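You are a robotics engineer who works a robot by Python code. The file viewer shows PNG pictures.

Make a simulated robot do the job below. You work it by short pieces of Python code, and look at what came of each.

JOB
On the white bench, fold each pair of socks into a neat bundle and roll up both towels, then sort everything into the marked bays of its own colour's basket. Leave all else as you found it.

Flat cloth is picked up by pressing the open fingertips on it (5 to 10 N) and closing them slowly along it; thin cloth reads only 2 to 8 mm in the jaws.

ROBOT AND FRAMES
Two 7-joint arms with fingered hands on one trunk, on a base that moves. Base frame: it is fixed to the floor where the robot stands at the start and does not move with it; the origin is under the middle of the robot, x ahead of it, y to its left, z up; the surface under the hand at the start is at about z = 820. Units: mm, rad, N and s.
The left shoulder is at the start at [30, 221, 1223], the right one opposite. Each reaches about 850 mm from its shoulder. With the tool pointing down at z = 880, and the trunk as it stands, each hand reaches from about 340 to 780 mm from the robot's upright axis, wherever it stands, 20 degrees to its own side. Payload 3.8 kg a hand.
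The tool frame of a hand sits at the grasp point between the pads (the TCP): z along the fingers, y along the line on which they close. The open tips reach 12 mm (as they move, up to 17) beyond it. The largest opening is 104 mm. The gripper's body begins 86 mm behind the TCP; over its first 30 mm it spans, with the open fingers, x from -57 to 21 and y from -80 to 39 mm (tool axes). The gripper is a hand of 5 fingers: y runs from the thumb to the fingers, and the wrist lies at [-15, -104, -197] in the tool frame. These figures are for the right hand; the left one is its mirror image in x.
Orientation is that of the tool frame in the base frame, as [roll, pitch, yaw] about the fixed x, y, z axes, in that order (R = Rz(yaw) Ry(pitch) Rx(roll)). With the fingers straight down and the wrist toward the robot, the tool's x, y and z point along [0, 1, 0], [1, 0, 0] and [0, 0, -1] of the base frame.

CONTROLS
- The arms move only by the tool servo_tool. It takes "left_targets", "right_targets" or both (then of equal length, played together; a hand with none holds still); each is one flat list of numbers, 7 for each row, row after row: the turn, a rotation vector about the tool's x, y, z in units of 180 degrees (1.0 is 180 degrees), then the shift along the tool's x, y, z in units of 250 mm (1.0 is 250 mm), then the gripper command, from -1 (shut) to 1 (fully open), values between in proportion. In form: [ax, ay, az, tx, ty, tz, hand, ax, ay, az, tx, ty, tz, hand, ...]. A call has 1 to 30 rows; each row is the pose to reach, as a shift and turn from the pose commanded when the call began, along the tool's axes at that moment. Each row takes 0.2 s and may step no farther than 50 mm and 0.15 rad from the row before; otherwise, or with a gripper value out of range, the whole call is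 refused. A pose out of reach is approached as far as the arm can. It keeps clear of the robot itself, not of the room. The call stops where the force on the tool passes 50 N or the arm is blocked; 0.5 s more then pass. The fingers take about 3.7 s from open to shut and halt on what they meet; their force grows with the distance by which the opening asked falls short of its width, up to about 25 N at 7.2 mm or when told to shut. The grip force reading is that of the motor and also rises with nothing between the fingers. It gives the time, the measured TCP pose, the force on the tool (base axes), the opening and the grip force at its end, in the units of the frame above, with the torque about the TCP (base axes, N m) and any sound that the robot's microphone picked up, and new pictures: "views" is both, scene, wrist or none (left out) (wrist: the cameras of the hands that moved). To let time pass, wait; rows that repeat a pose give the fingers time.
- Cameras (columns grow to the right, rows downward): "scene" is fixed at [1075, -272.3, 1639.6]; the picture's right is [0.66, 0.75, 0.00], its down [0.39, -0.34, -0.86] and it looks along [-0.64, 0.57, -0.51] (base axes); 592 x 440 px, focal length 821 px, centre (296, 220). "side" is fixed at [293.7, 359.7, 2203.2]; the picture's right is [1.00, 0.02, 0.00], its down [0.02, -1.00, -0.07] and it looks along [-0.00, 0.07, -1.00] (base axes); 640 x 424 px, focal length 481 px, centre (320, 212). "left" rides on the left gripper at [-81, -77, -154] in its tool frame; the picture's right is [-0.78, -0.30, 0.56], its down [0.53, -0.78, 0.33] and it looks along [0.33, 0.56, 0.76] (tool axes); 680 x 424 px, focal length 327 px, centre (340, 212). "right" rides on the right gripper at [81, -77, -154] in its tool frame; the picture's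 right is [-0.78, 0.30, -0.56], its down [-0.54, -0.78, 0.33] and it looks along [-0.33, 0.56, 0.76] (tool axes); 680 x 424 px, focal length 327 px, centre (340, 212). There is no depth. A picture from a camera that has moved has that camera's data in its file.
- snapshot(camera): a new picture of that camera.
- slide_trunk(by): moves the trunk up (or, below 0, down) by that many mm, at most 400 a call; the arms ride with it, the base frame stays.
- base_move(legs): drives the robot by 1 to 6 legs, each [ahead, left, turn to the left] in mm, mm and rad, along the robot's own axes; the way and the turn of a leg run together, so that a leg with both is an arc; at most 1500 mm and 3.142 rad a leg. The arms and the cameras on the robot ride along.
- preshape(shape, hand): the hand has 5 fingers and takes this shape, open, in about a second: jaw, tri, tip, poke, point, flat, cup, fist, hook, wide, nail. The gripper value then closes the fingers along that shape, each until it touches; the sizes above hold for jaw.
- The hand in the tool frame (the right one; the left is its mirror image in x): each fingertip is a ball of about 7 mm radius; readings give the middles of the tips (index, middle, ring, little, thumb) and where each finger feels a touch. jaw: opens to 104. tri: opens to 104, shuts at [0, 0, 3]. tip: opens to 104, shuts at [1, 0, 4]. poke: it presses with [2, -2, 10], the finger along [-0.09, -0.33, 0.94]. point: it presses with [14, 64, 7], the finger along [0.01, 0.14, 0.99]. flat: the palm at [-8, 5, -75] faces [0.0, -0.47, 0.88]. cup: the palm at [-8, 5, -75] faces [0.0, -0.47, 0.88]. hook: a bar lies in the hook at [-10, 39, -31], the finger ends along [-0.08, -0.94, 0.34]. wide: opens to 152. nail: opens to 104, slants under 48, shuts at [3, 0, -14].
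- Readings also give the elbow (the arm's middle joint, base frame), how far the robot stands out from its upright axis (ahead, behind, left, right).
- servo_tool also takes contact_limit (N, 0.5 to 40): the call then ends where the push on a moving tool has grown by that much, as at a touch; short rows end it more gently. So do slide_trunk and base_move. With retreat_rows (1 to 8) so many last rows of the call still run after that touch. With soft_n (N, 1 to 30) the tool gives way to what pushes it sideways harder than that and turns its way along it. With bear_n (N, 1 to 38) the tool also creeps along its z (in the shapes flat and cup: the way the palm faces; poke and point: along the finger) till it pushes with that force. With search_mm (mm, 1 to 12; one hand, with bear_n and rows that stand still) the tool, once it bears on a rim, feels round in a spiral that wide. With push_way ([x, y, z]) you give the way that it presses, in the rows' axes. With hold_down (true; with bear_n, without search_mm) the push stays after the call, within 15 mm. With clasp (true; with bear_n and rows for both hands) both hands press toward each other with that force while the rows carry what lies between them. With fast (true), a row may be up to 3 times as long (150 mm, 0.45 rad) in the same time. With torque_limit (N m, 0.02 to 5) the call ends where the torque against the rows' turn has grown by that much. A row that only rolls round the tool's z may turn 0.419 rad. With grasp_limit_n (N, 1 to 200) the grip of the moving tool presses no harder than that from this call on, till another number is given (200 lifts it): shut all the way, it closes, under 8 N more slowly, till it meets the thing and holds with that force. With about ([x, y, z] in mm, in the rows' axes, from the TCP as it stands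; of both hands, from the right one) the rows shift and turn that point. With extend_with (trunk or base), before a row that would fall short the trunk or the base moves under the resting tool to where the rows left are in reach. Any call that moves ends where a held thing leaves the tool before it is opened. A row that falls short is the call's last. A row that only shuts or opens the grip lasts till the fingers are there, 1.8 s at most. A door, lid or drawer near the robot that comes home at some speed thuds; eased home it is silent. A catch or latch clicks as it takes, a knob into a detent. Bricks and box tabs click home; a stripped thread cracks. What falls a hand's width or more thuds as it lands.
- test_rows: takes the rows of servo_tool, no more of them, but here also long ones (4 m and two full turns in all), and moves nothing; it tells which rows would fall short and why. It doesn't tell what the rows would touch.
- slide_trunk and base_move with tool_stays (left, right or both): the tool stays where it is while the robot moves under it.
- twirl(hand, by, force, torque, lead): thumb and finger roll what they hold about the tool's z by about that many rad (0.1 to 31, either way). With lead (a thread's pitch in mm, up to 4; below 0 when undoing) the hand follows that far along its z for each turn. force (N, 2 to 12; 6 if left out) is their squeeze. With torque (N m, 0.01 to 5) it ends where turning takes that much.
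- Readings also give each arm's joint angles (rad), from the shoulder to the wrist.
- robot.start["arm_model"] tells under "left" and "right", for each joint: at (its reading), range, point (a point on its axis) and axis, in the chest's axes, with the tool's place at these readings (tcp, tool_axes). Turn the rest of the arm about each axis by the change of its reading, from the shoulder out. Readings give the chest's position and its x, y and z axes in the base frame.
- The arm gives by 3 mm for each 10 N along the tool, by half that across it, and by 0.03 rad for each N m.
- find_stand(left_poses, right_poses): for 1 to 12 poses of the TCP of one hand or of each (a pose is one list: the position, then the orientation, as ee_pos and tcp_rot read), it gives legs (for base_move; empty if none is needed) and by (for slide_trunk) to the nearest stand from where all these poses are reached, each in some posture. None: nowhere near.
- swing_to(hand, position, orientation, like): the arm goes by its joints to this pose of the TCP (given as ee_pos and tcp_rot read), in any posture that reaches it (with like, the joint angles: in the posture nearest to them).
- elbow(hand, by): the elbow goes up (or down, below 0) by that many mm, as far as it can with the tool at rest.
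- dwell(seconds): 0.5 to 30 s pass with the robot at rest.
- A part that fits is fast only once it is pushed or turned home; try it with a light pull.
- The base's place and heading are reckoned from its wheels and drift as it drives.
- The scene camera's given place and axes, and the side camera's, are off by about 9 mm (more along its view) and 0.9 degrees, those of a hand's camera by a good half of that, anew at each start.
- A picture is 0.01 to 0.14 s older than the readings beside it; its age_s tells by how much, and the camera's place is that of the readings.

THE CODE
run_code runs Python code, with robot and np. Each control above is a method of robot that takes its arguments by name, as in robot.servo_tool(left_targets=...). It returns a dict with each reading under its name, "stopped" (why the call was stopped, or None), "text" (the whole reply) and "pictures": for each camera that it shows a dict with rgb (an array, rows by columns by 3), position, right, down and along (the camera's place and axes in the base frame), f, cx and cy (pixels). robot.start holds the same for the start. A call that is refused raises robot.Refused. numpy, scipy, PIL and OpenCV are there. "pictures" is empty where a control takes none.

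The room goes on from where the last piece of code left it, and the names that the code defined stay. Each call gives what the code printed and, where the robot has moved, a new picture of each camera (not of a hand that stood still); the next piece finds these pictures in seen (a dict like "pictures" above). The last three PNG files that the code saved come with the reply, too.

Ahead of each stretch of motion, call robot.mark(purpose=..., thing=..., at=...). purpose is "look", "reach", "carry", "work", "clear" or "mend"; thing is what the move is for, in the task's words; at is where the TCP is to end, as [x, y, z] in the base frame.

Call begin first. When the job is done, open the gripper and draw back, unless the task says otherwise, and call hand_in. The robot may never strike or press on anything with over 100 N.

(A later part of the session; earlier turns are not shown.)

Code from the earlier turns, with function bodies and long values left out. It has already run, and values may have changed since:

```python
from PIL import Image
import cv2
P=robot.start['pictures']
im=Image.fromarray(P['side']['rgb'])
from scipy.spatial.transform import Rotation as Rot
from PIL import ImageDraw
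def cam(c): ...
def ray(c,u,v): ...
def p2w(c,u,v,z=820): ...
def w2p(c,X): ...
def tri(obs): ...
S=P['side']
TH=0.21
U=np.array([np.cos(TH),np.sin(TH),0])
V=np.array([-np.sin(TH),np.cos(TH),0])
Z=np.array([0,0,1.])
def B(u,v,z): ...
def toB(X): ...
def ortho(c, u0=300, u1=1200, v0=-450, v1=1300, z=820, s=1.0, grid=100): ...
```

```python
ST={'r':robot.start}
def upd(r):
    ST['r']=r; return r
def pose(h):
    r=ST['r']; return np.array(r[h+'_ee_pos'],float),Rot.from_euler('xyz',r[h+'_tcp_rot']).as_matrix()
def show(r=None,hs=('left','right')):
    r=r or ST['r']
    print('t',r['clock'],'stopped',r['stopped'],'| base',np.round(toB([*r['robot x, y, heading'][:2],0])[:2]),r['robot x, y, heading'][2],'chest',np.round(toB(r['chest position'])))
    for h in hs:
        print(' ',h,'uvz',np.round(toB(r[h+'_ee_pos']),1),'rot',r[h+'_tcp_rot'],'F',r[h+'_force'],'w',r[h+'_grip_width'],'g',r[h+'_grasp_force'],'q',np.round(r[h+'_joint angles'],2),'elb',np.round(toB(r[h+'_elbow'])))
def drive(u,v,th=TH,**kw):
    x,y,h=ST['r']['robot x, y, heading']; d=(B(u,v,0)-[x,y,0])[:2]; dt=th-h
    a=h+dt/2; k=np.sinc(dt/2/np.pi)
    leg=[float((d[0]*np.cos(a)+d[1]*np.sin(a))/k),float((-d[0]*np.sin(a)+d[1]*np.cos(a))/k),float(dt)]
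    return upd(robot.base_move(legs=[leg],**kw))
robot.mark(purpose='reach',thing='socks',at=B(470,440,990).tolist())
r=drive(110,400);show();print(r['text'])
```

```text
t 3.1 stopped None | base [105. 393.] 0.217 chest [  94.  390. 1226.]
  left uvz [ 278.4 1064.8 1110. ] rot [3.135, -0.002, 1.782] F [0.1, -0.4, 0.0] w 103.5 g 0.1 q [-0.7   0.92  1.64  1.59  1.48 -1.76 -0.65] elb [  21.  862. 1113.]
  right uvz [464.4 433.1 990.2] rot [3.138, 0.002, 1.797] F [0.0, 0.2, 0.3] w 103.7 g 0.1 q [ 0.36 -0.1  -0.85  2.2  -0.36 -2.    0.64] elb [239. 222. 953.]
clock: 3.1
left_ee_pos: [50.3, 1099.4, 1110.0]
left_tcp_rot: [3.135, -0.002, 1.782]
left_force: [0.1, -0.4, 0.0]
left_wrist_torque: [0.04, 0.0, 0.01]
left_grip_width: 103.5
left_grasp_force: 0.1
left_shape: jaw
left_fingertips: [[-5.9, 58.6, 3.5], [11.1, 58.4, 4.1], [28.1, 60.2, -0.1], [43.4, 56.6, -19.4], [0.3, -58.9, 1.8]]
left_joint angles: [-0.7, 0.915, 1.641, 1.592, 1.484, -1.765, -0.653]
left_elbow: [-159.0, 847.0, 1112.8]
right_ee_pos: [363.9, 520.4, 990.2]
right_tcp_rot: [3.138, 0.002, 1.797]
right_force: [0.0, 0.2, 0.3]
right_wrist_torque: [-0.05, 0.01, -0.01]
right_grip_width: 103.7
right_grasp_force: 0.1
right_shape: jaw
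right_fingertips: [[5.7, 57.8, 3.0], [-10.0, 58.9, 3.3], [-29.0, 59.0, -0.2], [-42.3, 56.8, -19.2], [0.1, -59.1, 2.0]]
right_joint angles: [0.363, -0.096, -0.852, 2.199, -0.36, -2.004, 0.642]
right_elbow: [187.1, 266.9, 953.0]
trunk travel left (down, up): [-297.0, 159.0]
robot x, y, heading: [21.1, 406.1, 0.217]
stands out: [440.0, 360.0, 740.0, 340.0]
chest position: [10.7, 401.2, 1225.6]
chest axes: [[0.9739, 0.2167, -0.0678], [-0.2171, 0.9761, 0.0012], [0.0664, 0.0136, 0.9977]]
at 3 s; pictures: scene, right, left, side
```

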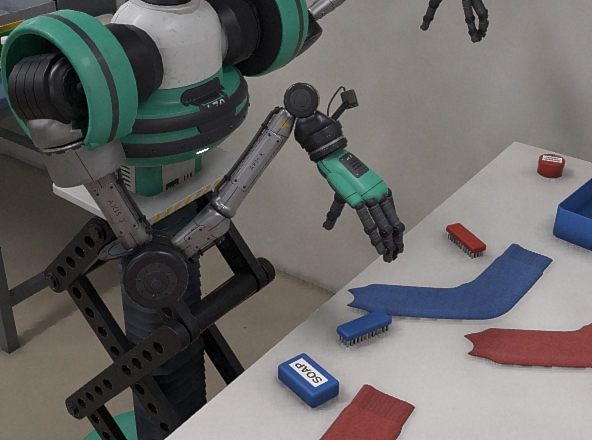

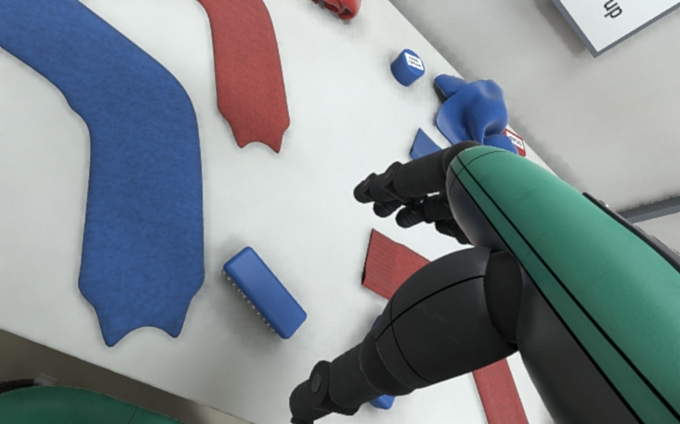

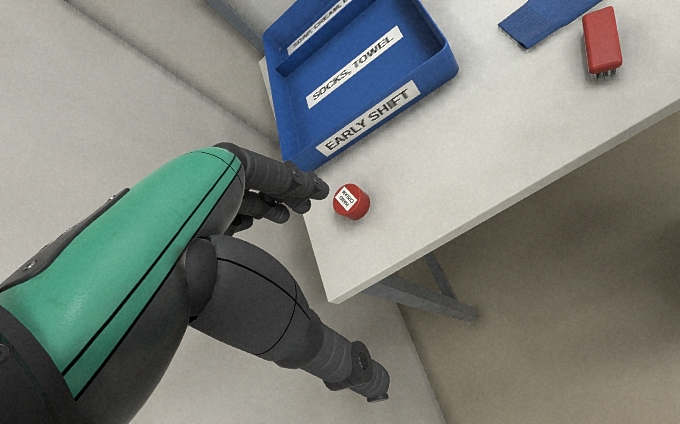

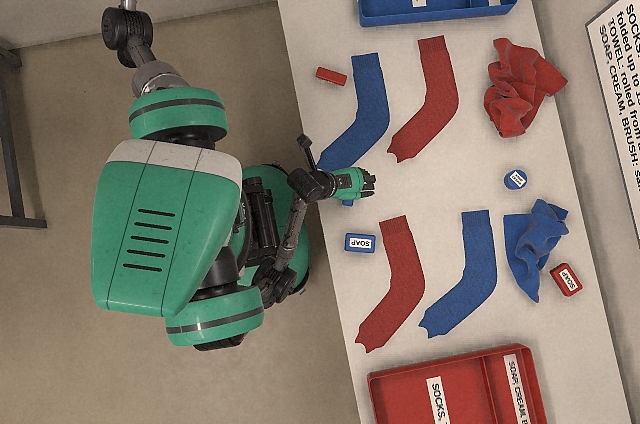

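```python
from scipy.spatial.transform import Slerp
from scipy.optimize import least_squares
PICS=[dict(robot.start['pictures']),dict(seen)]
R0=np.stack([V,U,-Z],1)
def Rt(yaw=0,pitch=0,roll=0):
    # degrees; yaw about up (+ = left), pitch + = fingers tilt away from wrist side (forward), roll + = fingers tilt to the left
    return Rot.from_rotvec(Z*np.radians(yaw)).as_matrix()@Rot.from_rotvec(-V*np.radians(pitch)).as_matrix()@Rot.from_rotvec(U*np.radians(roll)).as_matrix()@R0
def ypr(R):
    M=np.stack([U,V,Z],1); e=Rot.from_matrix(M.T@R@R0.T@M).as_euler('ZYX',degrees=True); return np.round([e[0],-e[1],e[2]],1)
AM=robot.start['arm_model']
def fk(h,q,full=False):
    m=AM[h];R=np.eye(3);t=np.zeros(3);pts=[]
    for i in range(7):
        a=np.array(m['axis'][i]);a=a/np.linalg.norm(a);p=np.array(m['point'][i])
        pts.append(R@p+t)
        Ri=Rot.from_rotvec(a*(q[i]-m['at'][i])).as_matrix()
        t=t+R@(p-Ri@p);R=R@Ri
    p=R@np.array(m['tcp'])+t;Rr=R@np.array(m['tool_axes']).T
    return (p,Rr,pts) if full else (p,Rr)
def chest(r=None):
    r=r or ST['r'];return np.array(r['chest position'],float),np.array(r['chest axes']).T
def fkw(h,q,ch=None):
    c,C=ch or chest();p,R,pts=fk(h,q,True);return c+C@p,C@R,[c+C@x for x in pts]
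def ik(h,p,R,q0=None,ch=None,w=0.5):
    c,C=ch or chest();pc=C.T@(p-c);Rc=C.T@R
    rg=np.array(AM[h]['range']);q0=np.array(ST['r'][h+'_joint angles']) if q0 is None else np.array(q0)
    q0=np.clip(q0,rg[:,0]+.011,rg[:,1]-.011)
    def f(q):
        a,b=fk(h,q);return np.r_[a-pc,200*Rot.from_matrix(b@Rc.T).as_rotvec(),w*(q-q0)]
    s=least_squares(f,q0,bounds=(rg[:,0]+.01,rg[:,1]-.01),max_nfev=60)
    return s.x,np.linalg.norm(s.fun[:6])
for h in ('left','right'): print(fkw(h,ST['r'][h+'_joint angles'])[0],pose(h)[0])
GR={'left':1.,'right':1.}
CMD={}
def cur(h): return CMD[h] if h in CMD else pose(h)
def g_of(w): return float(np.clip(w/104*2-1,-1,1))
def mkrows(h,poses,start=None):
    p0,Q0=start or cur(h);out=[]
    for p,R,g in poses:
        out+=list(Rot.from_matrix(Q0.T@R).as_rotvec()/np.pi)+list(Q0.T@(p-p0)/250)+[float(g)]
    return [float(x) for x in out]
def dense(h,wps,blend=40,start=None,g0=None):
    p,R=start or cur(h);g=GR[h] if g0 is None else g0
    Ps=[np.array(p,float)];Rs=[R];Gs=[g]
    for w in wps:
        Ps.append(np.array(w[0],float));Rs.append(Rs[-1] if len(w)<2 or w[1] is None else w[1]);Gs.append(Gs[-1] if len(w)<3 or w[2] is None else w[2])
    RR=Rot.from_matrix(np.array(Rs));Ps=np.array(Ps)
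    seg=[max(np.linalg.norm(Ps[i+1]-Ps[i]),(RR[i+1]*RR[i].inv()).magnitude()*340,1e-3) for i in range(len(Ps)-1)]
    s=np.r_[0,np.cumsum(seg)];sl=Slerp(s,RR)
    def at(x):
        x=float(np.clip(x,0,s[-1]));b=min(blend,x,s[-1]-x)
        xs=x+np.linspace(-b,b,9)
        pp=np.array([np.interp(xs,s,Ps[:,k]).mean() for k in range(3)])
        return pp,sl(np.clip(xs,0,s[-1])).mean().as_matrix(),float(np.interp(x,s,Gs))
    return at,s[-1]
def prof(L,step,n=None):
    # eased distances along a path
    n=n or max(1,int(np.ceil(L/step+ (1.0 if L>step*0.6 else 0))))
    w=np.ones(n)
    if n>=3: w[0]=0.55;w[-1]=0.45
    return np.cumsum(w)/w.sum()
def plan(left=None,right=None,step=42,blend=40,n=None):
    D={h:dense(h,w,blend) for h,w in (('left',left),('right',right)) if w is not None}
    L=max(d[1] for d in D.values());fr=prof(L,step,n)
    return {h:[d[0](f*d[1]) for f in fr] for h,d in D.items()}
def play(pl,views='none',**kw):
    n=len(next(iter(pl.values())));i=0
    while i<n:
        args={h+'_targets':mkrows(h,ps[i:i+30]) for h,ps in pl.items()}
        r=upd(robot.servo_tool(views=views,**args,**kw))
        for h,ps in pl.items():
            e=ps[min(i+30,n)-1];GR[h]=e[2]
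            if r['stopped'] or any(k in kw for k in('bear_n','soft_n')) or np.linalg.norm(e[0]-pose(h)[0])>6: CMD.pop(h,None)
            else: CMD[h]=(e[0],e[1])
        if r['stopped']: print('STOP',r['stopped']);break
        i+=30
    extra=[l for l in r['text'].split('\n') if not any(l.startswith(k) for k in('clock','left_','right_','trunk travel','robot x','stands out','chest ','at '))]
    if extra: print('TXT',extra)
    return r
def test(pl):
    n=len(next(iter(pl.values())));k=int(np.ceil(n/30))
    idx=sorted(set(list(range(k-1,n,k))+[n-1]))[-30:]
    r=robot.test_rows(**{h+'_targets':mkrows(h,[ps[i] for i in idx]) for h,ps in pl.items()})
    print('TEST',n,'rows:',r['text'][:900]);return r
def go(left=None,right=None,step=42,blend=40,n=None,**kw): return play(plan(left,right,step,blend,n),**kw)
def handcam(h,p,R):
    c=PICS[0][h];p0=np.array(robot.start[h+'_ee_pos']);Q0=Rot.from_euler('xyz',robot.start[h+'_tcp_rot']).as_matrix()
    M=R@Q0.T;d=dict(c);d['position']=p+M@(np.array(c['position'])-p0)
    for k in('right','down','along'): d[k]=M@np.array(c[k])
    return d
print(toB(p2w(seen['right'],595,57,1034)))
for p,R in [(B(600,850,1120),Rt(-30,40)),(B(600,800,1120),Rt(-20,45)),(B(620,780,1100),Rt(-20,40))]:
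    c=handcam('left',p,R)
    print(w2p(c,np.array([B(1125,702,1034),B(1125,100,1034),B(1125,702,1280),B(1125,100,1280)])).round().tolist(),ik('left',p,R))
    test(plan(left=[(p,R)]))
```

```text
[  50.67633333 1099.18227803 1110.49044986] [  50.3 1099.4 1110. ]
[363.81518234 520.08270701 990.18317913] [363.9 520.4 990.2]
[1168.54137193   67.6116222  1034.        ]
[[348.0, 199.0], [521.0, 47.0], [276.0, 109.0], [471.0, -42.0]] (array([ 0.22683227,  0.7643915 ,  0.61764659,  1.65996536,  1.63374517,
       -1.26144416, -0.78690792]), np.float64(0.0020157800011414194))
TEST 11 rows: every row is in reach
left fingertips at the last pose, as now bent (base frame): [[452.0, 938.0, 1154.0], [459.0, 954.0, 1154.0], [462.0, 970.0, 1158.0], [453.0, 989.0, 1171.0], [368.0, 971.0, 1080.0]]
[[377.0, 205.0], [593.0, 40.0], [308.0, 112.0], [536.0, -61.0]] (array([ 0.05022625,  0.62591726,  0.63199833,  1.98517701,  1.42469313,
       -1.00295959, -0.56480001]), np.float64(0.0017952581401176752))
TEST 11 rows: every row is in reach
left fingertips at the last pose, as now bent (base frame): [[462.0, 897.0, 1158.0], [466.0, 914.0, 1158.0], [466.0, 931.0, 1162.0], [453.0, 948.0, 1173.0], [381.0, 915.0, 1076.0]]
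[[354.0, 188.0], [574.0, 8.0], [278.0, 90.0], [517.0, -104.0]] (array([ 0.13997715,  0.60171048,  0.52419951,  1.96766779,  1.27400444,
       -1.05802467, -0.49622354]), np.float64(0.0020321471678859827))
TEST 12 rows: every row is in reach
left fingertips at the last pose, as now bent (base frame): [[489.0, 881.0, 1135.0], [493.0, 898.0, 1134.0], [494.0, 915.0, 1138.0], [481.0, 932.0, 1151.0], [401.0, 900.0, 1060.0]]
at 3 s; pictures: scene, side
```

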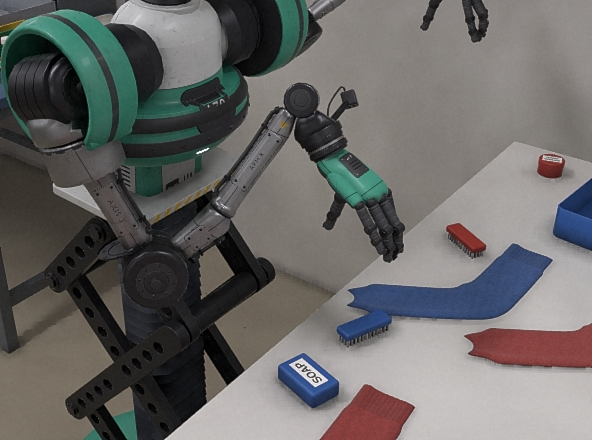

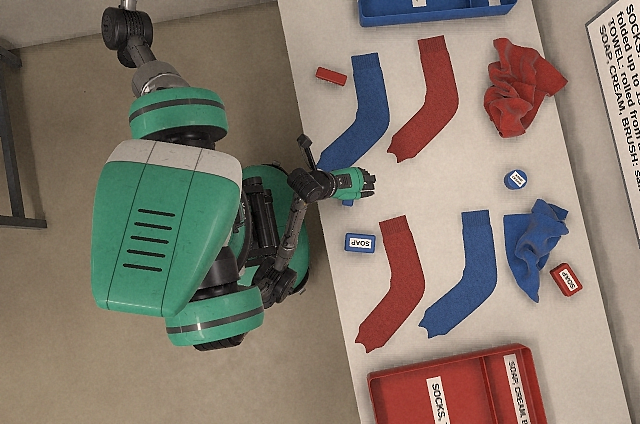

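```python
p,R=B(600,830,1120),Rt(-35,55)
c=handcam('left',p,R)
print(w2p(c,np.array([B(1150,720,1034),B(1150,70,1034),B(1150,720,1280),B(1150,70,1280)])).round().tolist(),ik('left',p,R))
robot.mark(purpose='look',thing='sign with folding rules',at=p.tolist())
r=go(left=[(p,R)],views='both');show()
PICS.append(r['pictures'])
c=r['pictures']['left']
def wallview(c,u=1150,v0=0,v1=800,z0=980,z1=1400,s=1.8):
    vv,zz=np.meshgrid(v1-np.arange(int((v1-v0)*s))/s,z1-np.arange(int((z1-z0)*s))/s)
    q=w2p(c,u*U+vv[...,None]*V+zz[...,None]*Z).astype(np.float32)
    return Image.fromarray(cv2.remap(c['rgb'],q[...,0]-.5,q[...,1]-.5,cv2.INTER_CUBIC))
wallview(c).save('a.png')
```

```text
[[349.0, 273.0], [533.0, 138.0], [289.0, 184.0], [483.0, 66.0]] (array([ 0.31672199,  0.51721977,  0.71731405,  1.62492094,  1.70561877,
       -1.34617385, -0.98505583]), np.float64(0.0015761240334337336))
TXT ["left joints allow a turn about the tool's z of: [2.269, -0.698]"]
t 5.8 stopped None | base [105. 393.] 0.217 chest [  95.  392. 1226.]
  left uvz [ 600.8  831.2 1119.4] rot [2.182, 0.0, 1.169] F [0.3, -0.2, 0.0] w 103.7 g 0.1 q [ 0.09  0.76  0.59  1.62  2.03 -1.08 -1.07] elb [ 159.  826. 1024.]
  right uvz [464.9 434.4 990.2] rot [3.138, 0.004, 1.797] F [0.3, 0.2, 0.3] w 103.7 g 0.0 q [ 0.36 -0.1  -0.85  2.2  -0.36 -2.    0.64] elb [238. 221. 953.]
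at 6 s; pictures: scene, left, side, a.png
```

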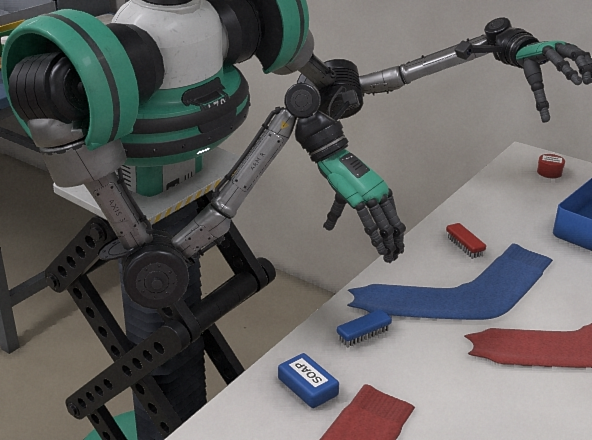

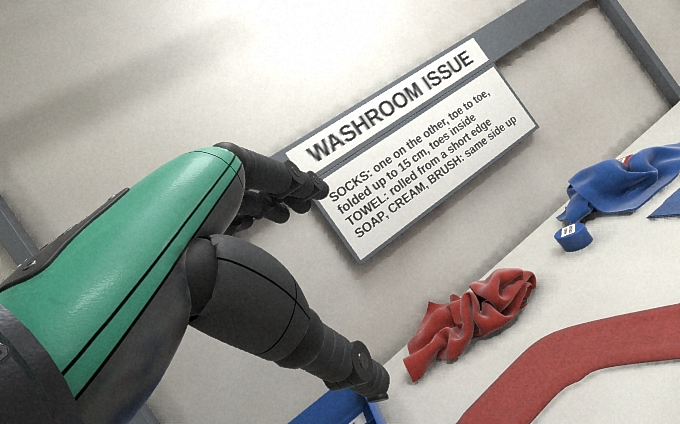

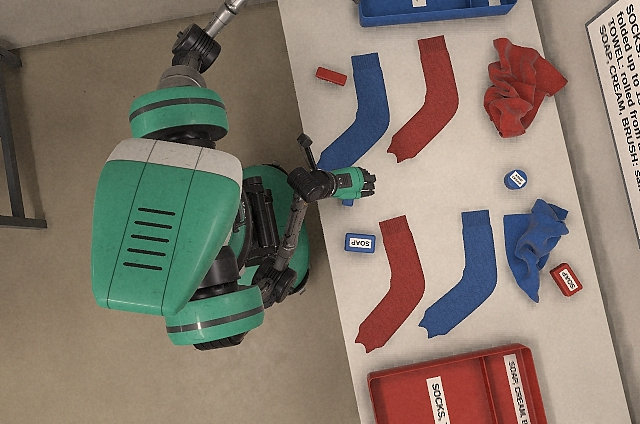

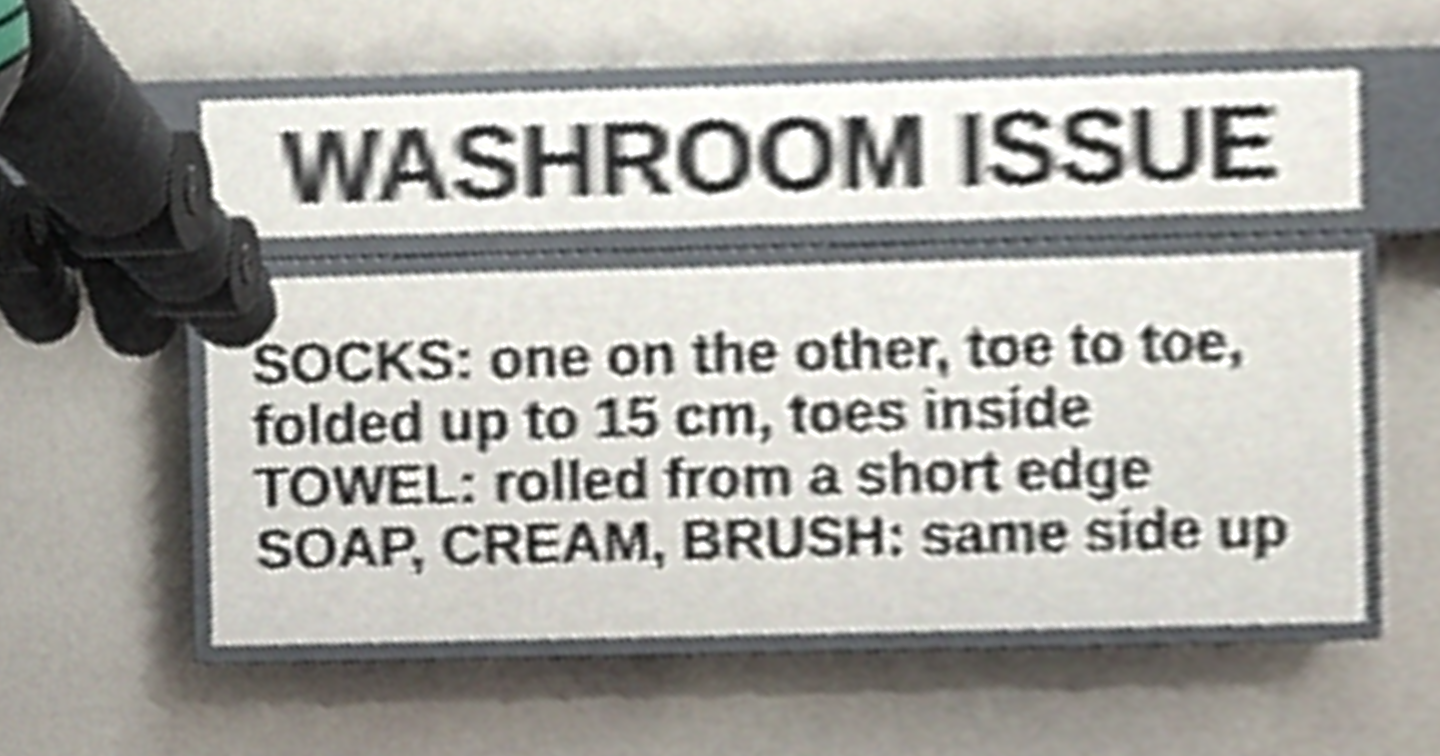

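```python
from scipy.spatial import cKDTree
def chroma(rgb):
    f=rgb.astype(np.float32)+8; f=cv2.GaussianBlur(f,(0,0),0.6); s=f.sum(2)
    return f[...,0]/s,f[...,2]/s
def masks(rgb):
    f=cv2.GaussianBlur(rgb.astype(np.float32),(0,0),0.6)
    R_,G_,B_=f[...,0],f[...,1],f[...,2]
    red=(R_>1.45*G_)&(R_>1.45*B_)&(R_>40); blue=(B_>1.3*R_)&(B_>1.18*G_)&(B_>35)
    return red,blue
def p2w_many(c,uv,z=820):
    p,A,f,cx,cy=cam(c);uv=np.asarray(uv,float)
    d=np.c_[(uv[:,0]-cx)/f,(uv[:,1]-cy)/f,np.ones(len(uv))]@A
    return p+d*((z-p[2])/d[:,2])[:,None]
def contours(c,k=3,minA=150):
    big=cv2.resize(c['rgb'],None,fx=k,fy=k,interpolation=cv2.INTER_CUBIC);out=[]
    g=big.astype(np.float32).mean(2);gmax=cv2.dilate(g,np.ones((4*k+1,4*k+1)))
    for col,m in zip('rb',masks(big)):
        m=cv2.morphologyEx(m.astype(np.uint8),cv2.MORPH_CLOSE,np.ones((5,5)))
        for cn in cv2.findContours(m,cv2.RETR_EXTERNAL,cv2.CHAIN_APPROX_NONE)[0]:
            if cv2.contourArea(cn)>minA*k*k:
                cn=cn[:,0];ok=(gmax[cn[:,1],cn[:,0]]>135)&(cn[:,0]>2)&(cn[:,1]>2)&(cn[:,0]<big.shape[1]-3)&(cn[:,1]<big.shape[0]-3)
                out.append((col,(cn[ok]+.5)/k))
    return out
ref=[]
for col,cn in contours(S):
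    if len(cn)<10: continue
    b=toB(p2w_many(S,cn,823));m=b.mean(0)
    if 500<m[0]<850 and 50<m[1]<750 and np.ptp(b[:,1])>250: ref.append(cn);print(col,m.round(),len(cn))
refpx=np.vstack(ref);refw=p2w_many(S,refpx,823);T=cKDTree(refw[:,:2])
obs=[]
for i,k in [(0,'scene'),(0,'left'),(0,'right'),(1,'left'),(1,'right'),(2,'left')]:
    c=PICS[i][k];pts=[]
    for col,cn in contours(c):
        if len(cn)<10: continue
        w=p2w_many(c,cn,823);d,_=T.query(w[:,:2])
        if np.median(d)<22 and np.percentile(d,90)<40: pts.append(cn[d<45])
    pts=np.vstack(pts)[::6];obs.append((i,k,pts));print(i,k,len(pts))
def adj(c,x):
    p,A,f,cx,cy=cam(c);A=Rot.from_matrix(A).as_matrix();d=dict(c);d['position']=p+A.T@x[:3]
    A2=Rot.from_rotvec(np.radians(x[3:6])).as_matrix().T@A
    d['right'],d['down'],d['along']=A2;return d
def odo(c,x,ctr):
    M=Rot.from_rotvec(Z*np.radians(x[2])).as_matrix();d=dict(c)
    d['position']=ctr+M@(np.array(c['position'])-ctr)+[x[0],x[1],0]
    for k in('right','down','along'): d[k]=M@np.array(c[k])
    return d
IDX={'side':0,'scene':6,'left':12,'right':18}
def getc(i,k,x):
    c=adj(PICS[i][k],x[IDX[k]:IDX[k]+6])
    if i==0 and k in('left','right'): c=odo(c,x[24:27],np.zeros(3))
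    return c
sig=np.r_[[7,7,12,.7,.7,.7]*2,[4,4,5,.4,.4,.4]*2,5,5,.5,4]
x=np.zeros(28)
for it in range(14):
    z=823+x[27];rw=p2w_many(getc(0,'side',x),refpx,z)[:,:2];T=cKDTree(rw);cor=[]
    for i,k,pts in obs:
        w=p2w_many(getc(i,k,x),pts,z)[:,:2];d,j=T.query(w)
        t=rw[np.clip(j+6,0,len(rw)-1)]-rw[np.clip(j-6,0,len(rw)-1)];t/=np.linalg.norm(t,axis=1)[:,None]+1e-9
        cor.append((j,np.c_[t[:,1],-t[:,0]]))
    def res(x,split=False):
        z=823+x[27];rw=p2w_many(getc(0,'side',x),refpx,z)[:,:2];o=[]
        for (i,k,pts),(j,n) in zip(obs,cor):
            e=((p2w_many(getc(i,k,x),pts,z)[:,:2]-rw[j])*n).sum(1)
            o.append(e if split else np.sign(e)*np.sqrt(2*(np.sqrt(1+(e/2)**2)-1))*np.sqrt(15/len(pts)))
        return o if split else np.r_[np.concatenate(o),x/sig]
    x=least_squares(res,x).x
print(x.round(2));print([np.round(np.median(abs(e)),1) for e in res(x,True)])
CAL=x.copy()
def C(c,k): return adj(c,CAL[IDX[k]:IDX[k]+6])
ortho(C(seen['side'],'side'),z=823).save('a.png');ortho(C(PICS[1]['left'],'left'),z=823).save('b.png')
```

```text
r [546. 147. 823.] 938
r [755. 655. 823.] 878
b [756. 134. 823.] 915
b [546. 644. 823.] 885
0 scene 69
0 left 439
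0 right 406
1 left 58
1 right 634
Traceback (most recent call last):
  File "code7", line 38, in <module>
    pts=np.vstack(pts)[::6];obs.append((i,k,pts));print(i,k,len(pts))
        ~~~~~~~~~^^^^^
ValueError: need at least one array to concatenate
at 6 s; pictures: none, as the robot has not moved
```

```python
obs=[]
for i,k in [(0,'scene'),(0,'left'),(0,'right'),(1,'left'),(1,'right'),(2,'left')]:
    c=PICS[i][k];pts=[]
    for col,cn in contours(c):
        if len(cn)<10: continue
        w=p2w_many(c,cn,823);d,_=T.query(w[:,:2])
        if np.median(d)<40 and np.percentile(d,90)<60: pts.append(cn[d<60])
    if pts:
        pts=np.vstack(pts)[::6];obs.append((i,k,pts));print(i,k,len(pts))
def adj(c,x):
    p,A,f,cx,cy=cam(c);A=Rot.from_matrix(A).as_matrix();d=dict(c);d['position']=p+A.T@x[:3]
    A2=Rot.from_rotvec(np.radians(x[3:6])).as_matrix().T@A
    d['right'],d['down'],d['along']=A2;return d
def odo(c,x,ctr):
    M=Rot.from_rotvec(Z*np.radians(x[2])).as_matrix();d=dict(c)
    d['position']=ctr+M@(np.array(c['position'])-ctr)+[x[0],x[1],0]
    for k in('right','down','along'): d[k]=M@np.array(c[k])
    return d
IDX={'side':0,'scene':6,'left':12,'right':18}
def getc(i,k,x):
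    c=adj(PICS[i][k],x[IDX[k]:IDX[k]+6])
    if i==0 and k in('left','right'): c=odo(c,x[24:27],np.zeros(3))
    return c
sig=np.r_[[7,7,12,.7,.7,.7]*2,[4,4,5,.4,.4,.4]*2,5,5,.5,4]
x=np.zeros(28)
for it in range(25):
    z=823+x[27];rw=p2w_many(getc(0,'side',x),refpx,z)[:,:2];T=cKDTree(rw);cor=[]
    for i,k,pts in obs:
        w=p2w_many(getc(i,k,x),pts,z)[:,:2];d,j=T.query(w)
        t=rw[np.clip(j+6,0,len(rw)-1)]-rw[np.clip(j-6,0,len(rw)-1)];t/=np.linalg.norm(t,axis=1)[:,None]+1e-9
        cor.append((j,np.c_[t[:,1],-t[:,0]]))
    def res(x,split=False):
        z=823+x[27];rw=p2w_many(getc(0,'side',x),refpx,z)[:,:2];o=[]
        for (i,k,pts),(j,n) in zip(obs,cor):
            e=((p2w_many(getc(i,k,x),pts,z)[:,:2]-rw[j])*n).sum(1)
            o.append(e if split else np.sign(e)*np.sqrt(2*(np.sqrt(1+(e/2)**2)-1))*np.sqrt(25/len(pts)))
        return o if split else np.r_[np.concatenate(o),x/sig]
    x=least_squares(res,x).x
print(x.round(2));print([np.round(np.median(abs(e)),1) for e in res(x,True)])
CAL=x.copy()
def C(c,k): return adj(c,CAL[IDX[k]:IDX[k]+6])
ortho(C(seen['side'],'side'),z=823).save('a.png');ortho(C(PICS[1]['left'],'left'),z=823).save('b.png');ortho(C(PICS[2]['left'],'left'),z=823).save('c.png')
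```

```text
0 scene 399
0 left 439
0 right 406
1 left 58
1 right 694
2 left 221
[ 0.52  7.23 -7.89  0.    0.03 -0.22  1.32 -8.2  15.89  0.48  0.65 -0.59
 -1.32  6.42 -5.16 -0.49  0.05  0.55 -1.52  4.79  5.59 -0.35  0.03  0.32
  1.8  -3.8   0.19  6.41]
[np.float64(0.8), np.float64(0.7), np.float64(0.5), np.float64(0.6), np.float64(0.8), np.float64(0.6)]
at 6 s; pictures: a.png, b.png, c.png
```

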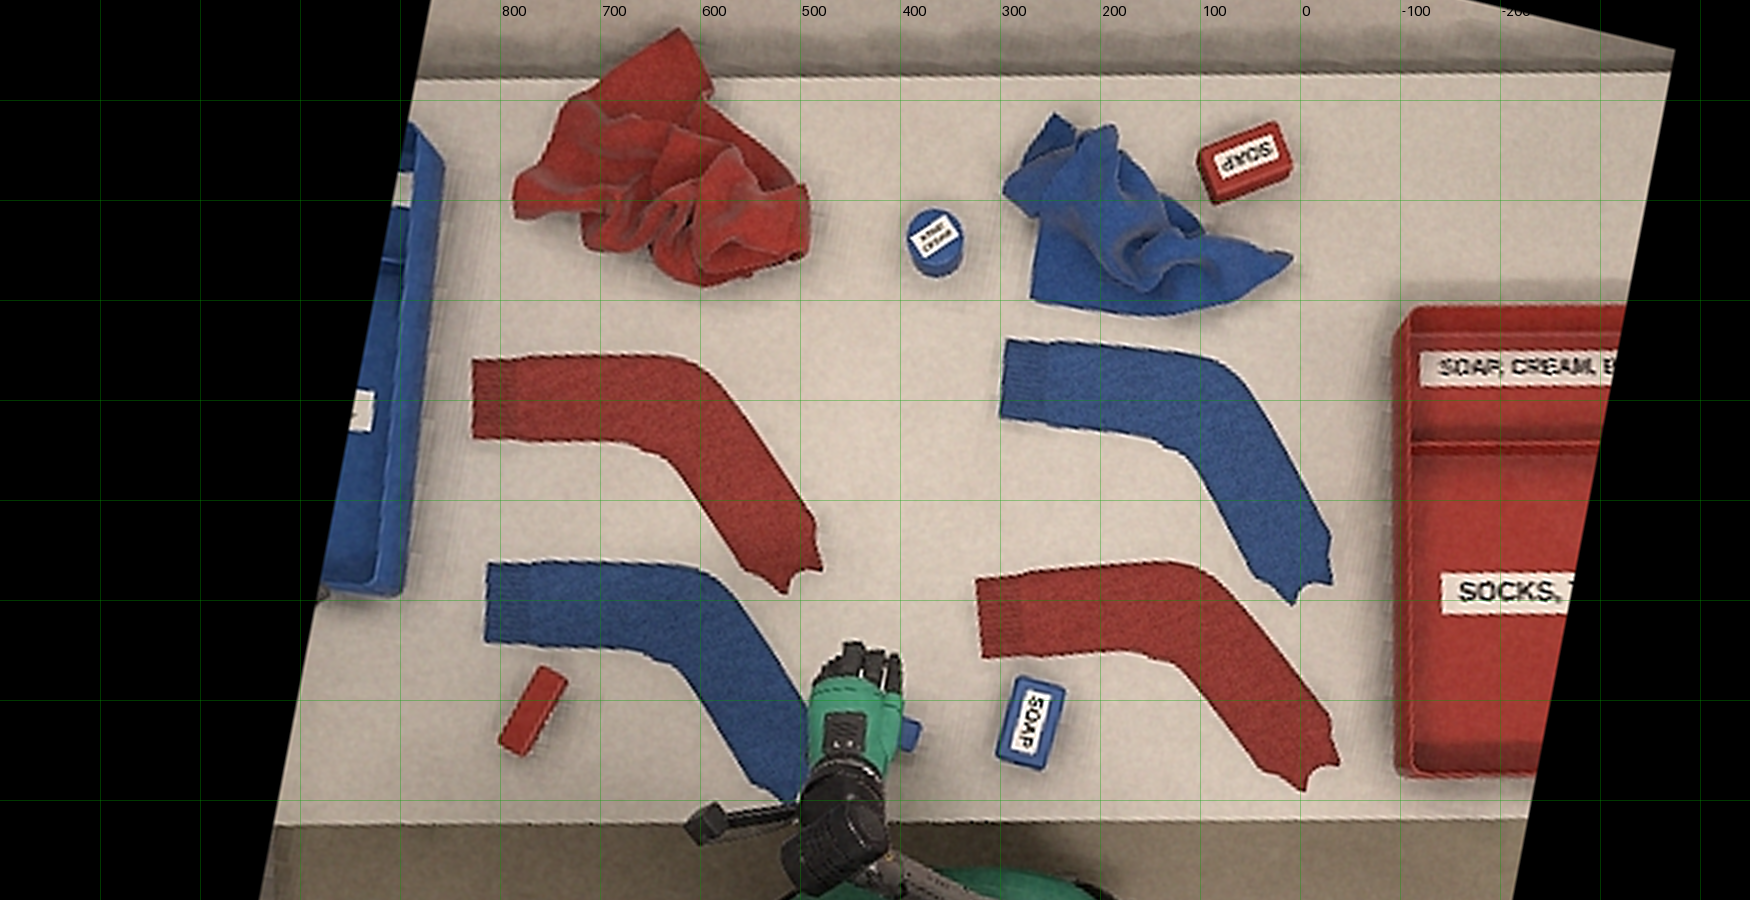

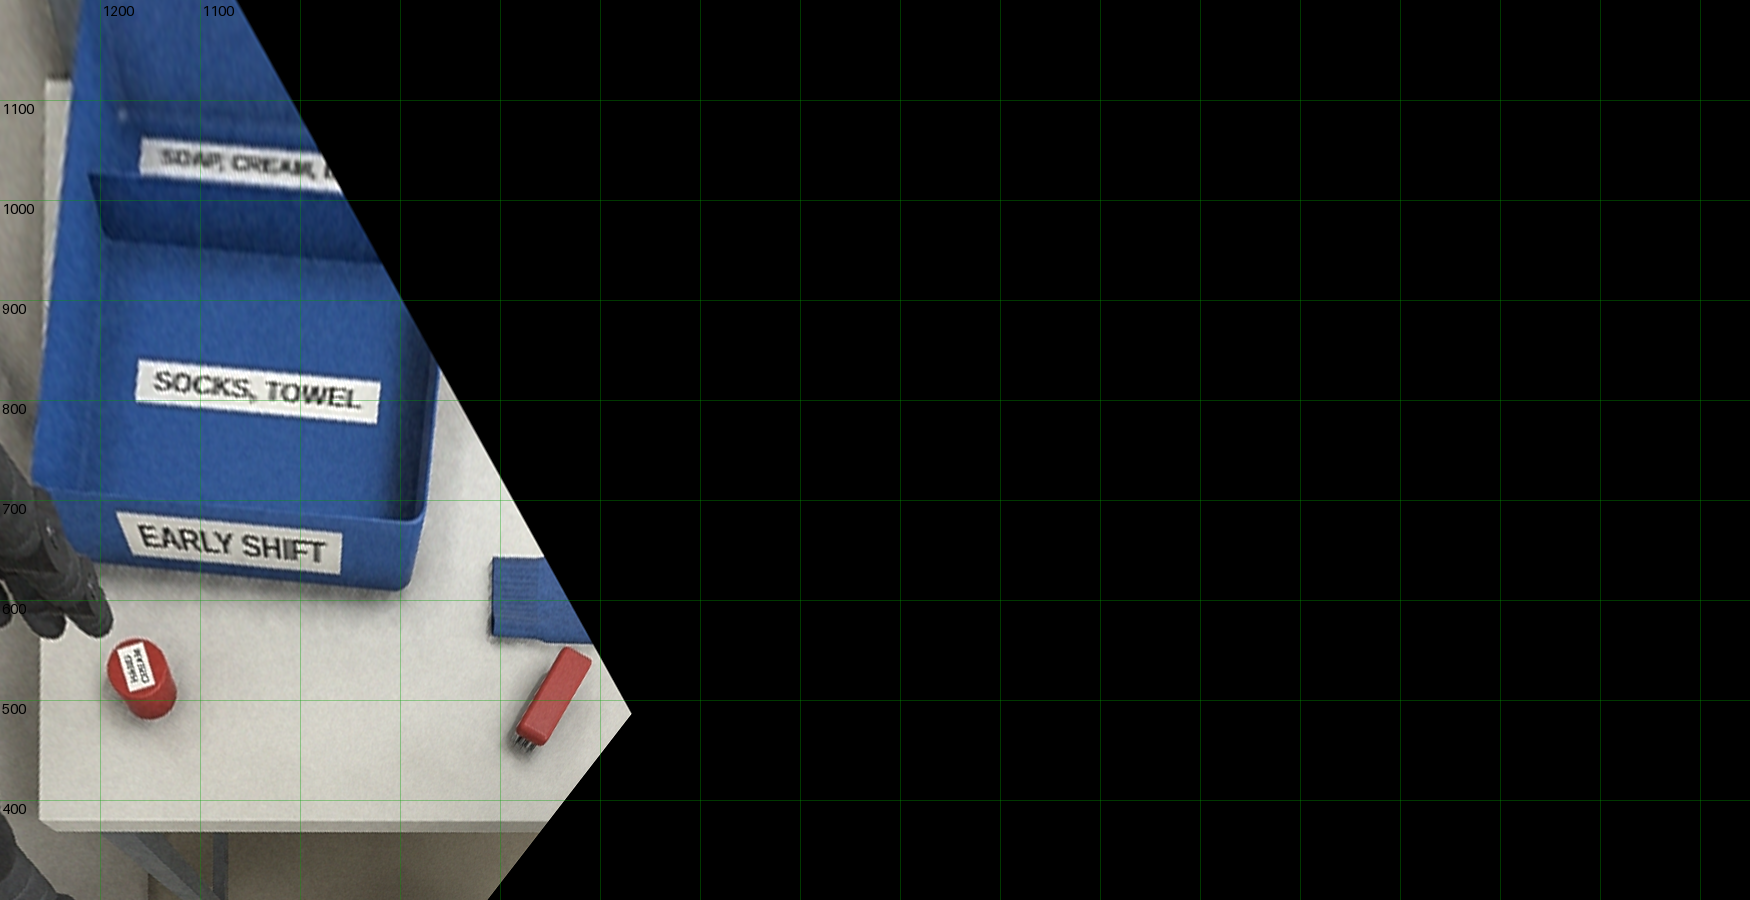

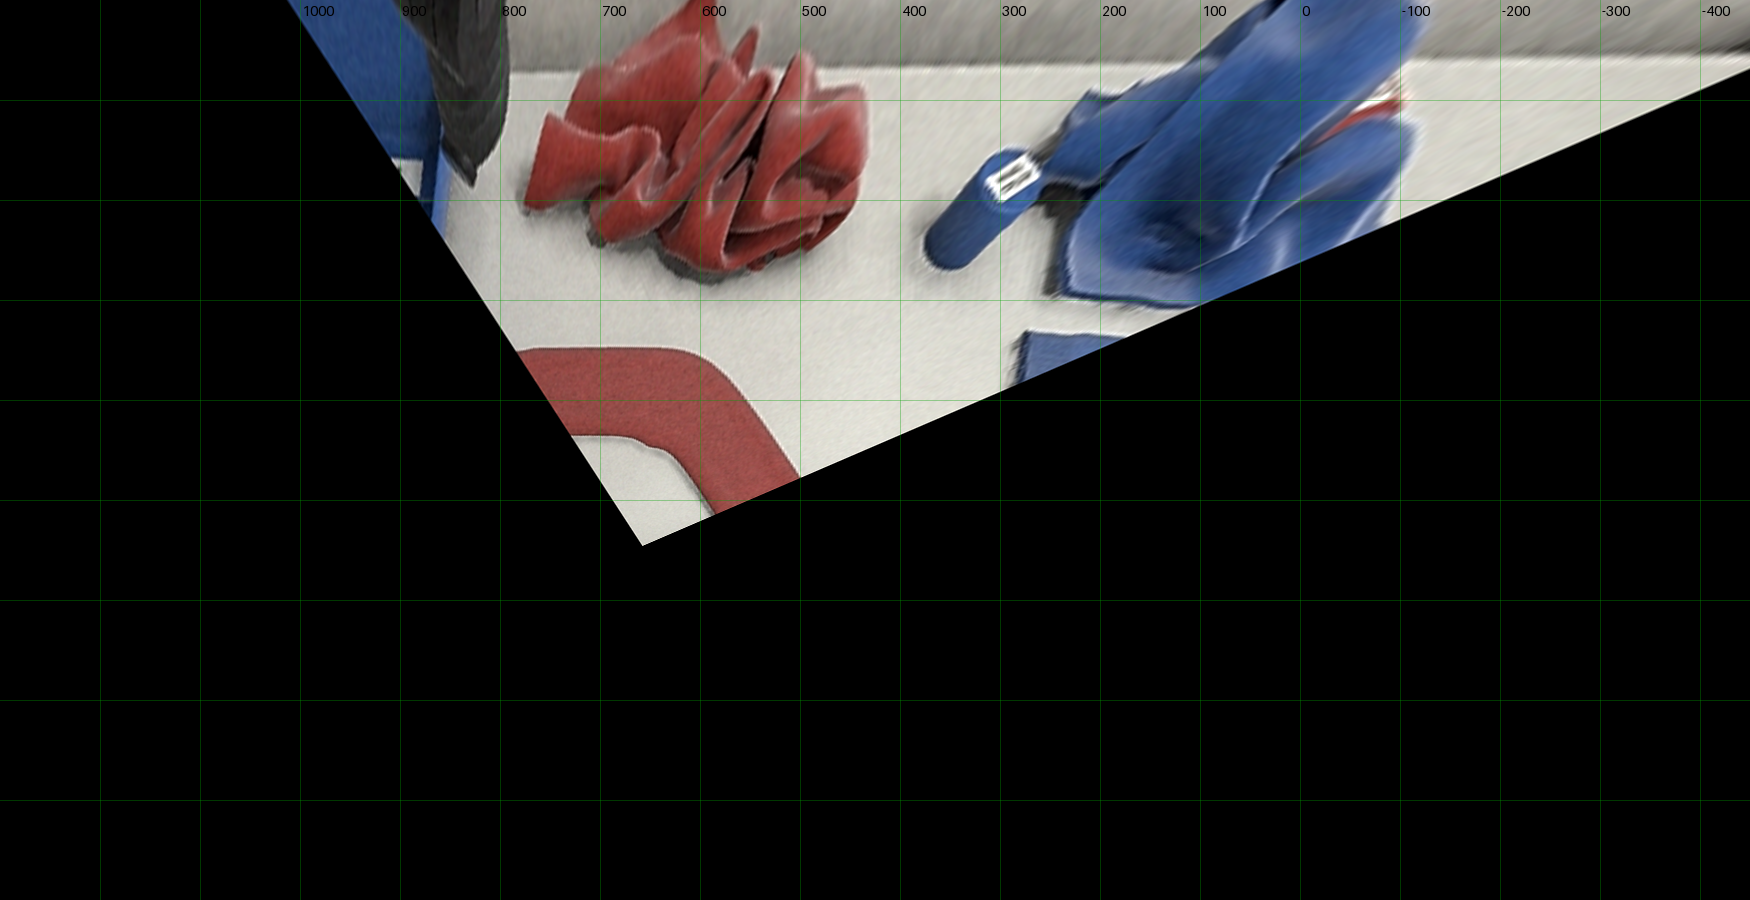

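```python
ZS=828
SC=C(S,'side')
OUT={n:toB(p2w_many(SC,cn,ZS))[:,:2] for n,cn in zip('CBDA',ref)}
def icp(a,b):
    Tb=cKDTree(b);M=np.eye(2);t=b.mean(0)-a.mean(0)
    for _ in range(60):
        d,j=Tb.query(a@M.T+t);q=b[j];H=(a-a.mean(0)).T@(q-q.mean(0));u_,s_,vt=np.linalg.svd(H);M=vt.T@u_.T;t=q.mean(0)-M@a.mean(0)
    return M,t,d.mean()
XF={}
for a,b in('BC','AD'):
    M,t,e=icp(OUT[a],OUT[b]);XF[a+b]=(M,t);print(a,b,np.degrees(np.arctan2(M[1,0],M[0,0])).round(1),t.round(),e.round(1))
sc=C(PICS[1]['scene'],'scene');sd=C(PICS[1]['side'],'side')
Image.fromarray(np.hstack([cv2.resize(PICS[1]['side']['rgb'][140:340,180:380],(800,800),interpolation=cv2.INTER_CUBIC),cv2.resize(PICS[1]['scene']['rgb'][140:440,20:320],(800,800),interpolation=cv2.INTER_CUBIC)])).save('b.png')
ortho(SC,380,900,-100,900,ZS,1.8,50).save('a.png')
def chs(u,v,dz=0,th=TH):
    c,Cm=chest();x,y,h=ST['r']['robot x, y, heading'];M=Rot.from_rotvec(Z*(th-h)).as_matrix()
    return B(u,v,dz)+M@(c-[x,y,0]),M@Cm
QN={'left':np.array([.3,.6,.6,1.7,1.0,-1.5,-.6]),'right':np.array([.3,-.6,-.6,1.7,-1.0,-1.5,.6])}
print(np.round(fkw('left',QN['left'])[0]),np.round(fkw('right',QN['right'])[0]))
for dz in(0,-80):
  for yaw in(30,0,-30,-60,-90):
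    row=[]
    for dv in(-100,100,300):
        ok=[du for du in range(250,900,50) if ik('left',B(105+du,393+dv,832),Rt(yaw),QN['left'],chs(105,393,dz),w=.2)[1]<1.5]
        row.append((dv,min(ok or[0]),max(ok or[0])))
    print(dz,yaw,row)
```

```text
B C 3.9 [-160. -557.] 0.6
A D -4.0 [ 168. -470.] 0.6
[ 388.  989. 1013.] [ 485.  588. 1014.]
0 30 [(-100, 250, 550), (100, 250, 650), (300, 300, 700)]
0 0 [(-100, 250, 600), (100, 300, 700), (300, 300, 700)]
0 -30 [(-100, 250, 600), (100, 300, 700), (300, 250, 650)]
0 -60 [(-100, 250, 600), (100, 250, 650), (300, 250, 600)]
0 -90 [(-100, 250, 550), (100, 250, 600), (300, 250, 550)]
-80 30 [(-100, 250, 600), (100, 300, 700), (300, 350, 700)]
-80 0 [(-100, 250, 650), (100, 350, 700), (300, 350, 700)]
-80 -30 [(-100, 250, 650), (100, 350, 700), (300, 300, 700)]
-80 -60 [(-100, 250, 600), (100, 300, 650), (300, 250, 650)]
-80 -90 [(-100, 250, 550), (100, 250, 600), (300, 250, 550)]
at 6 s; pictures: b.png, a.png
```

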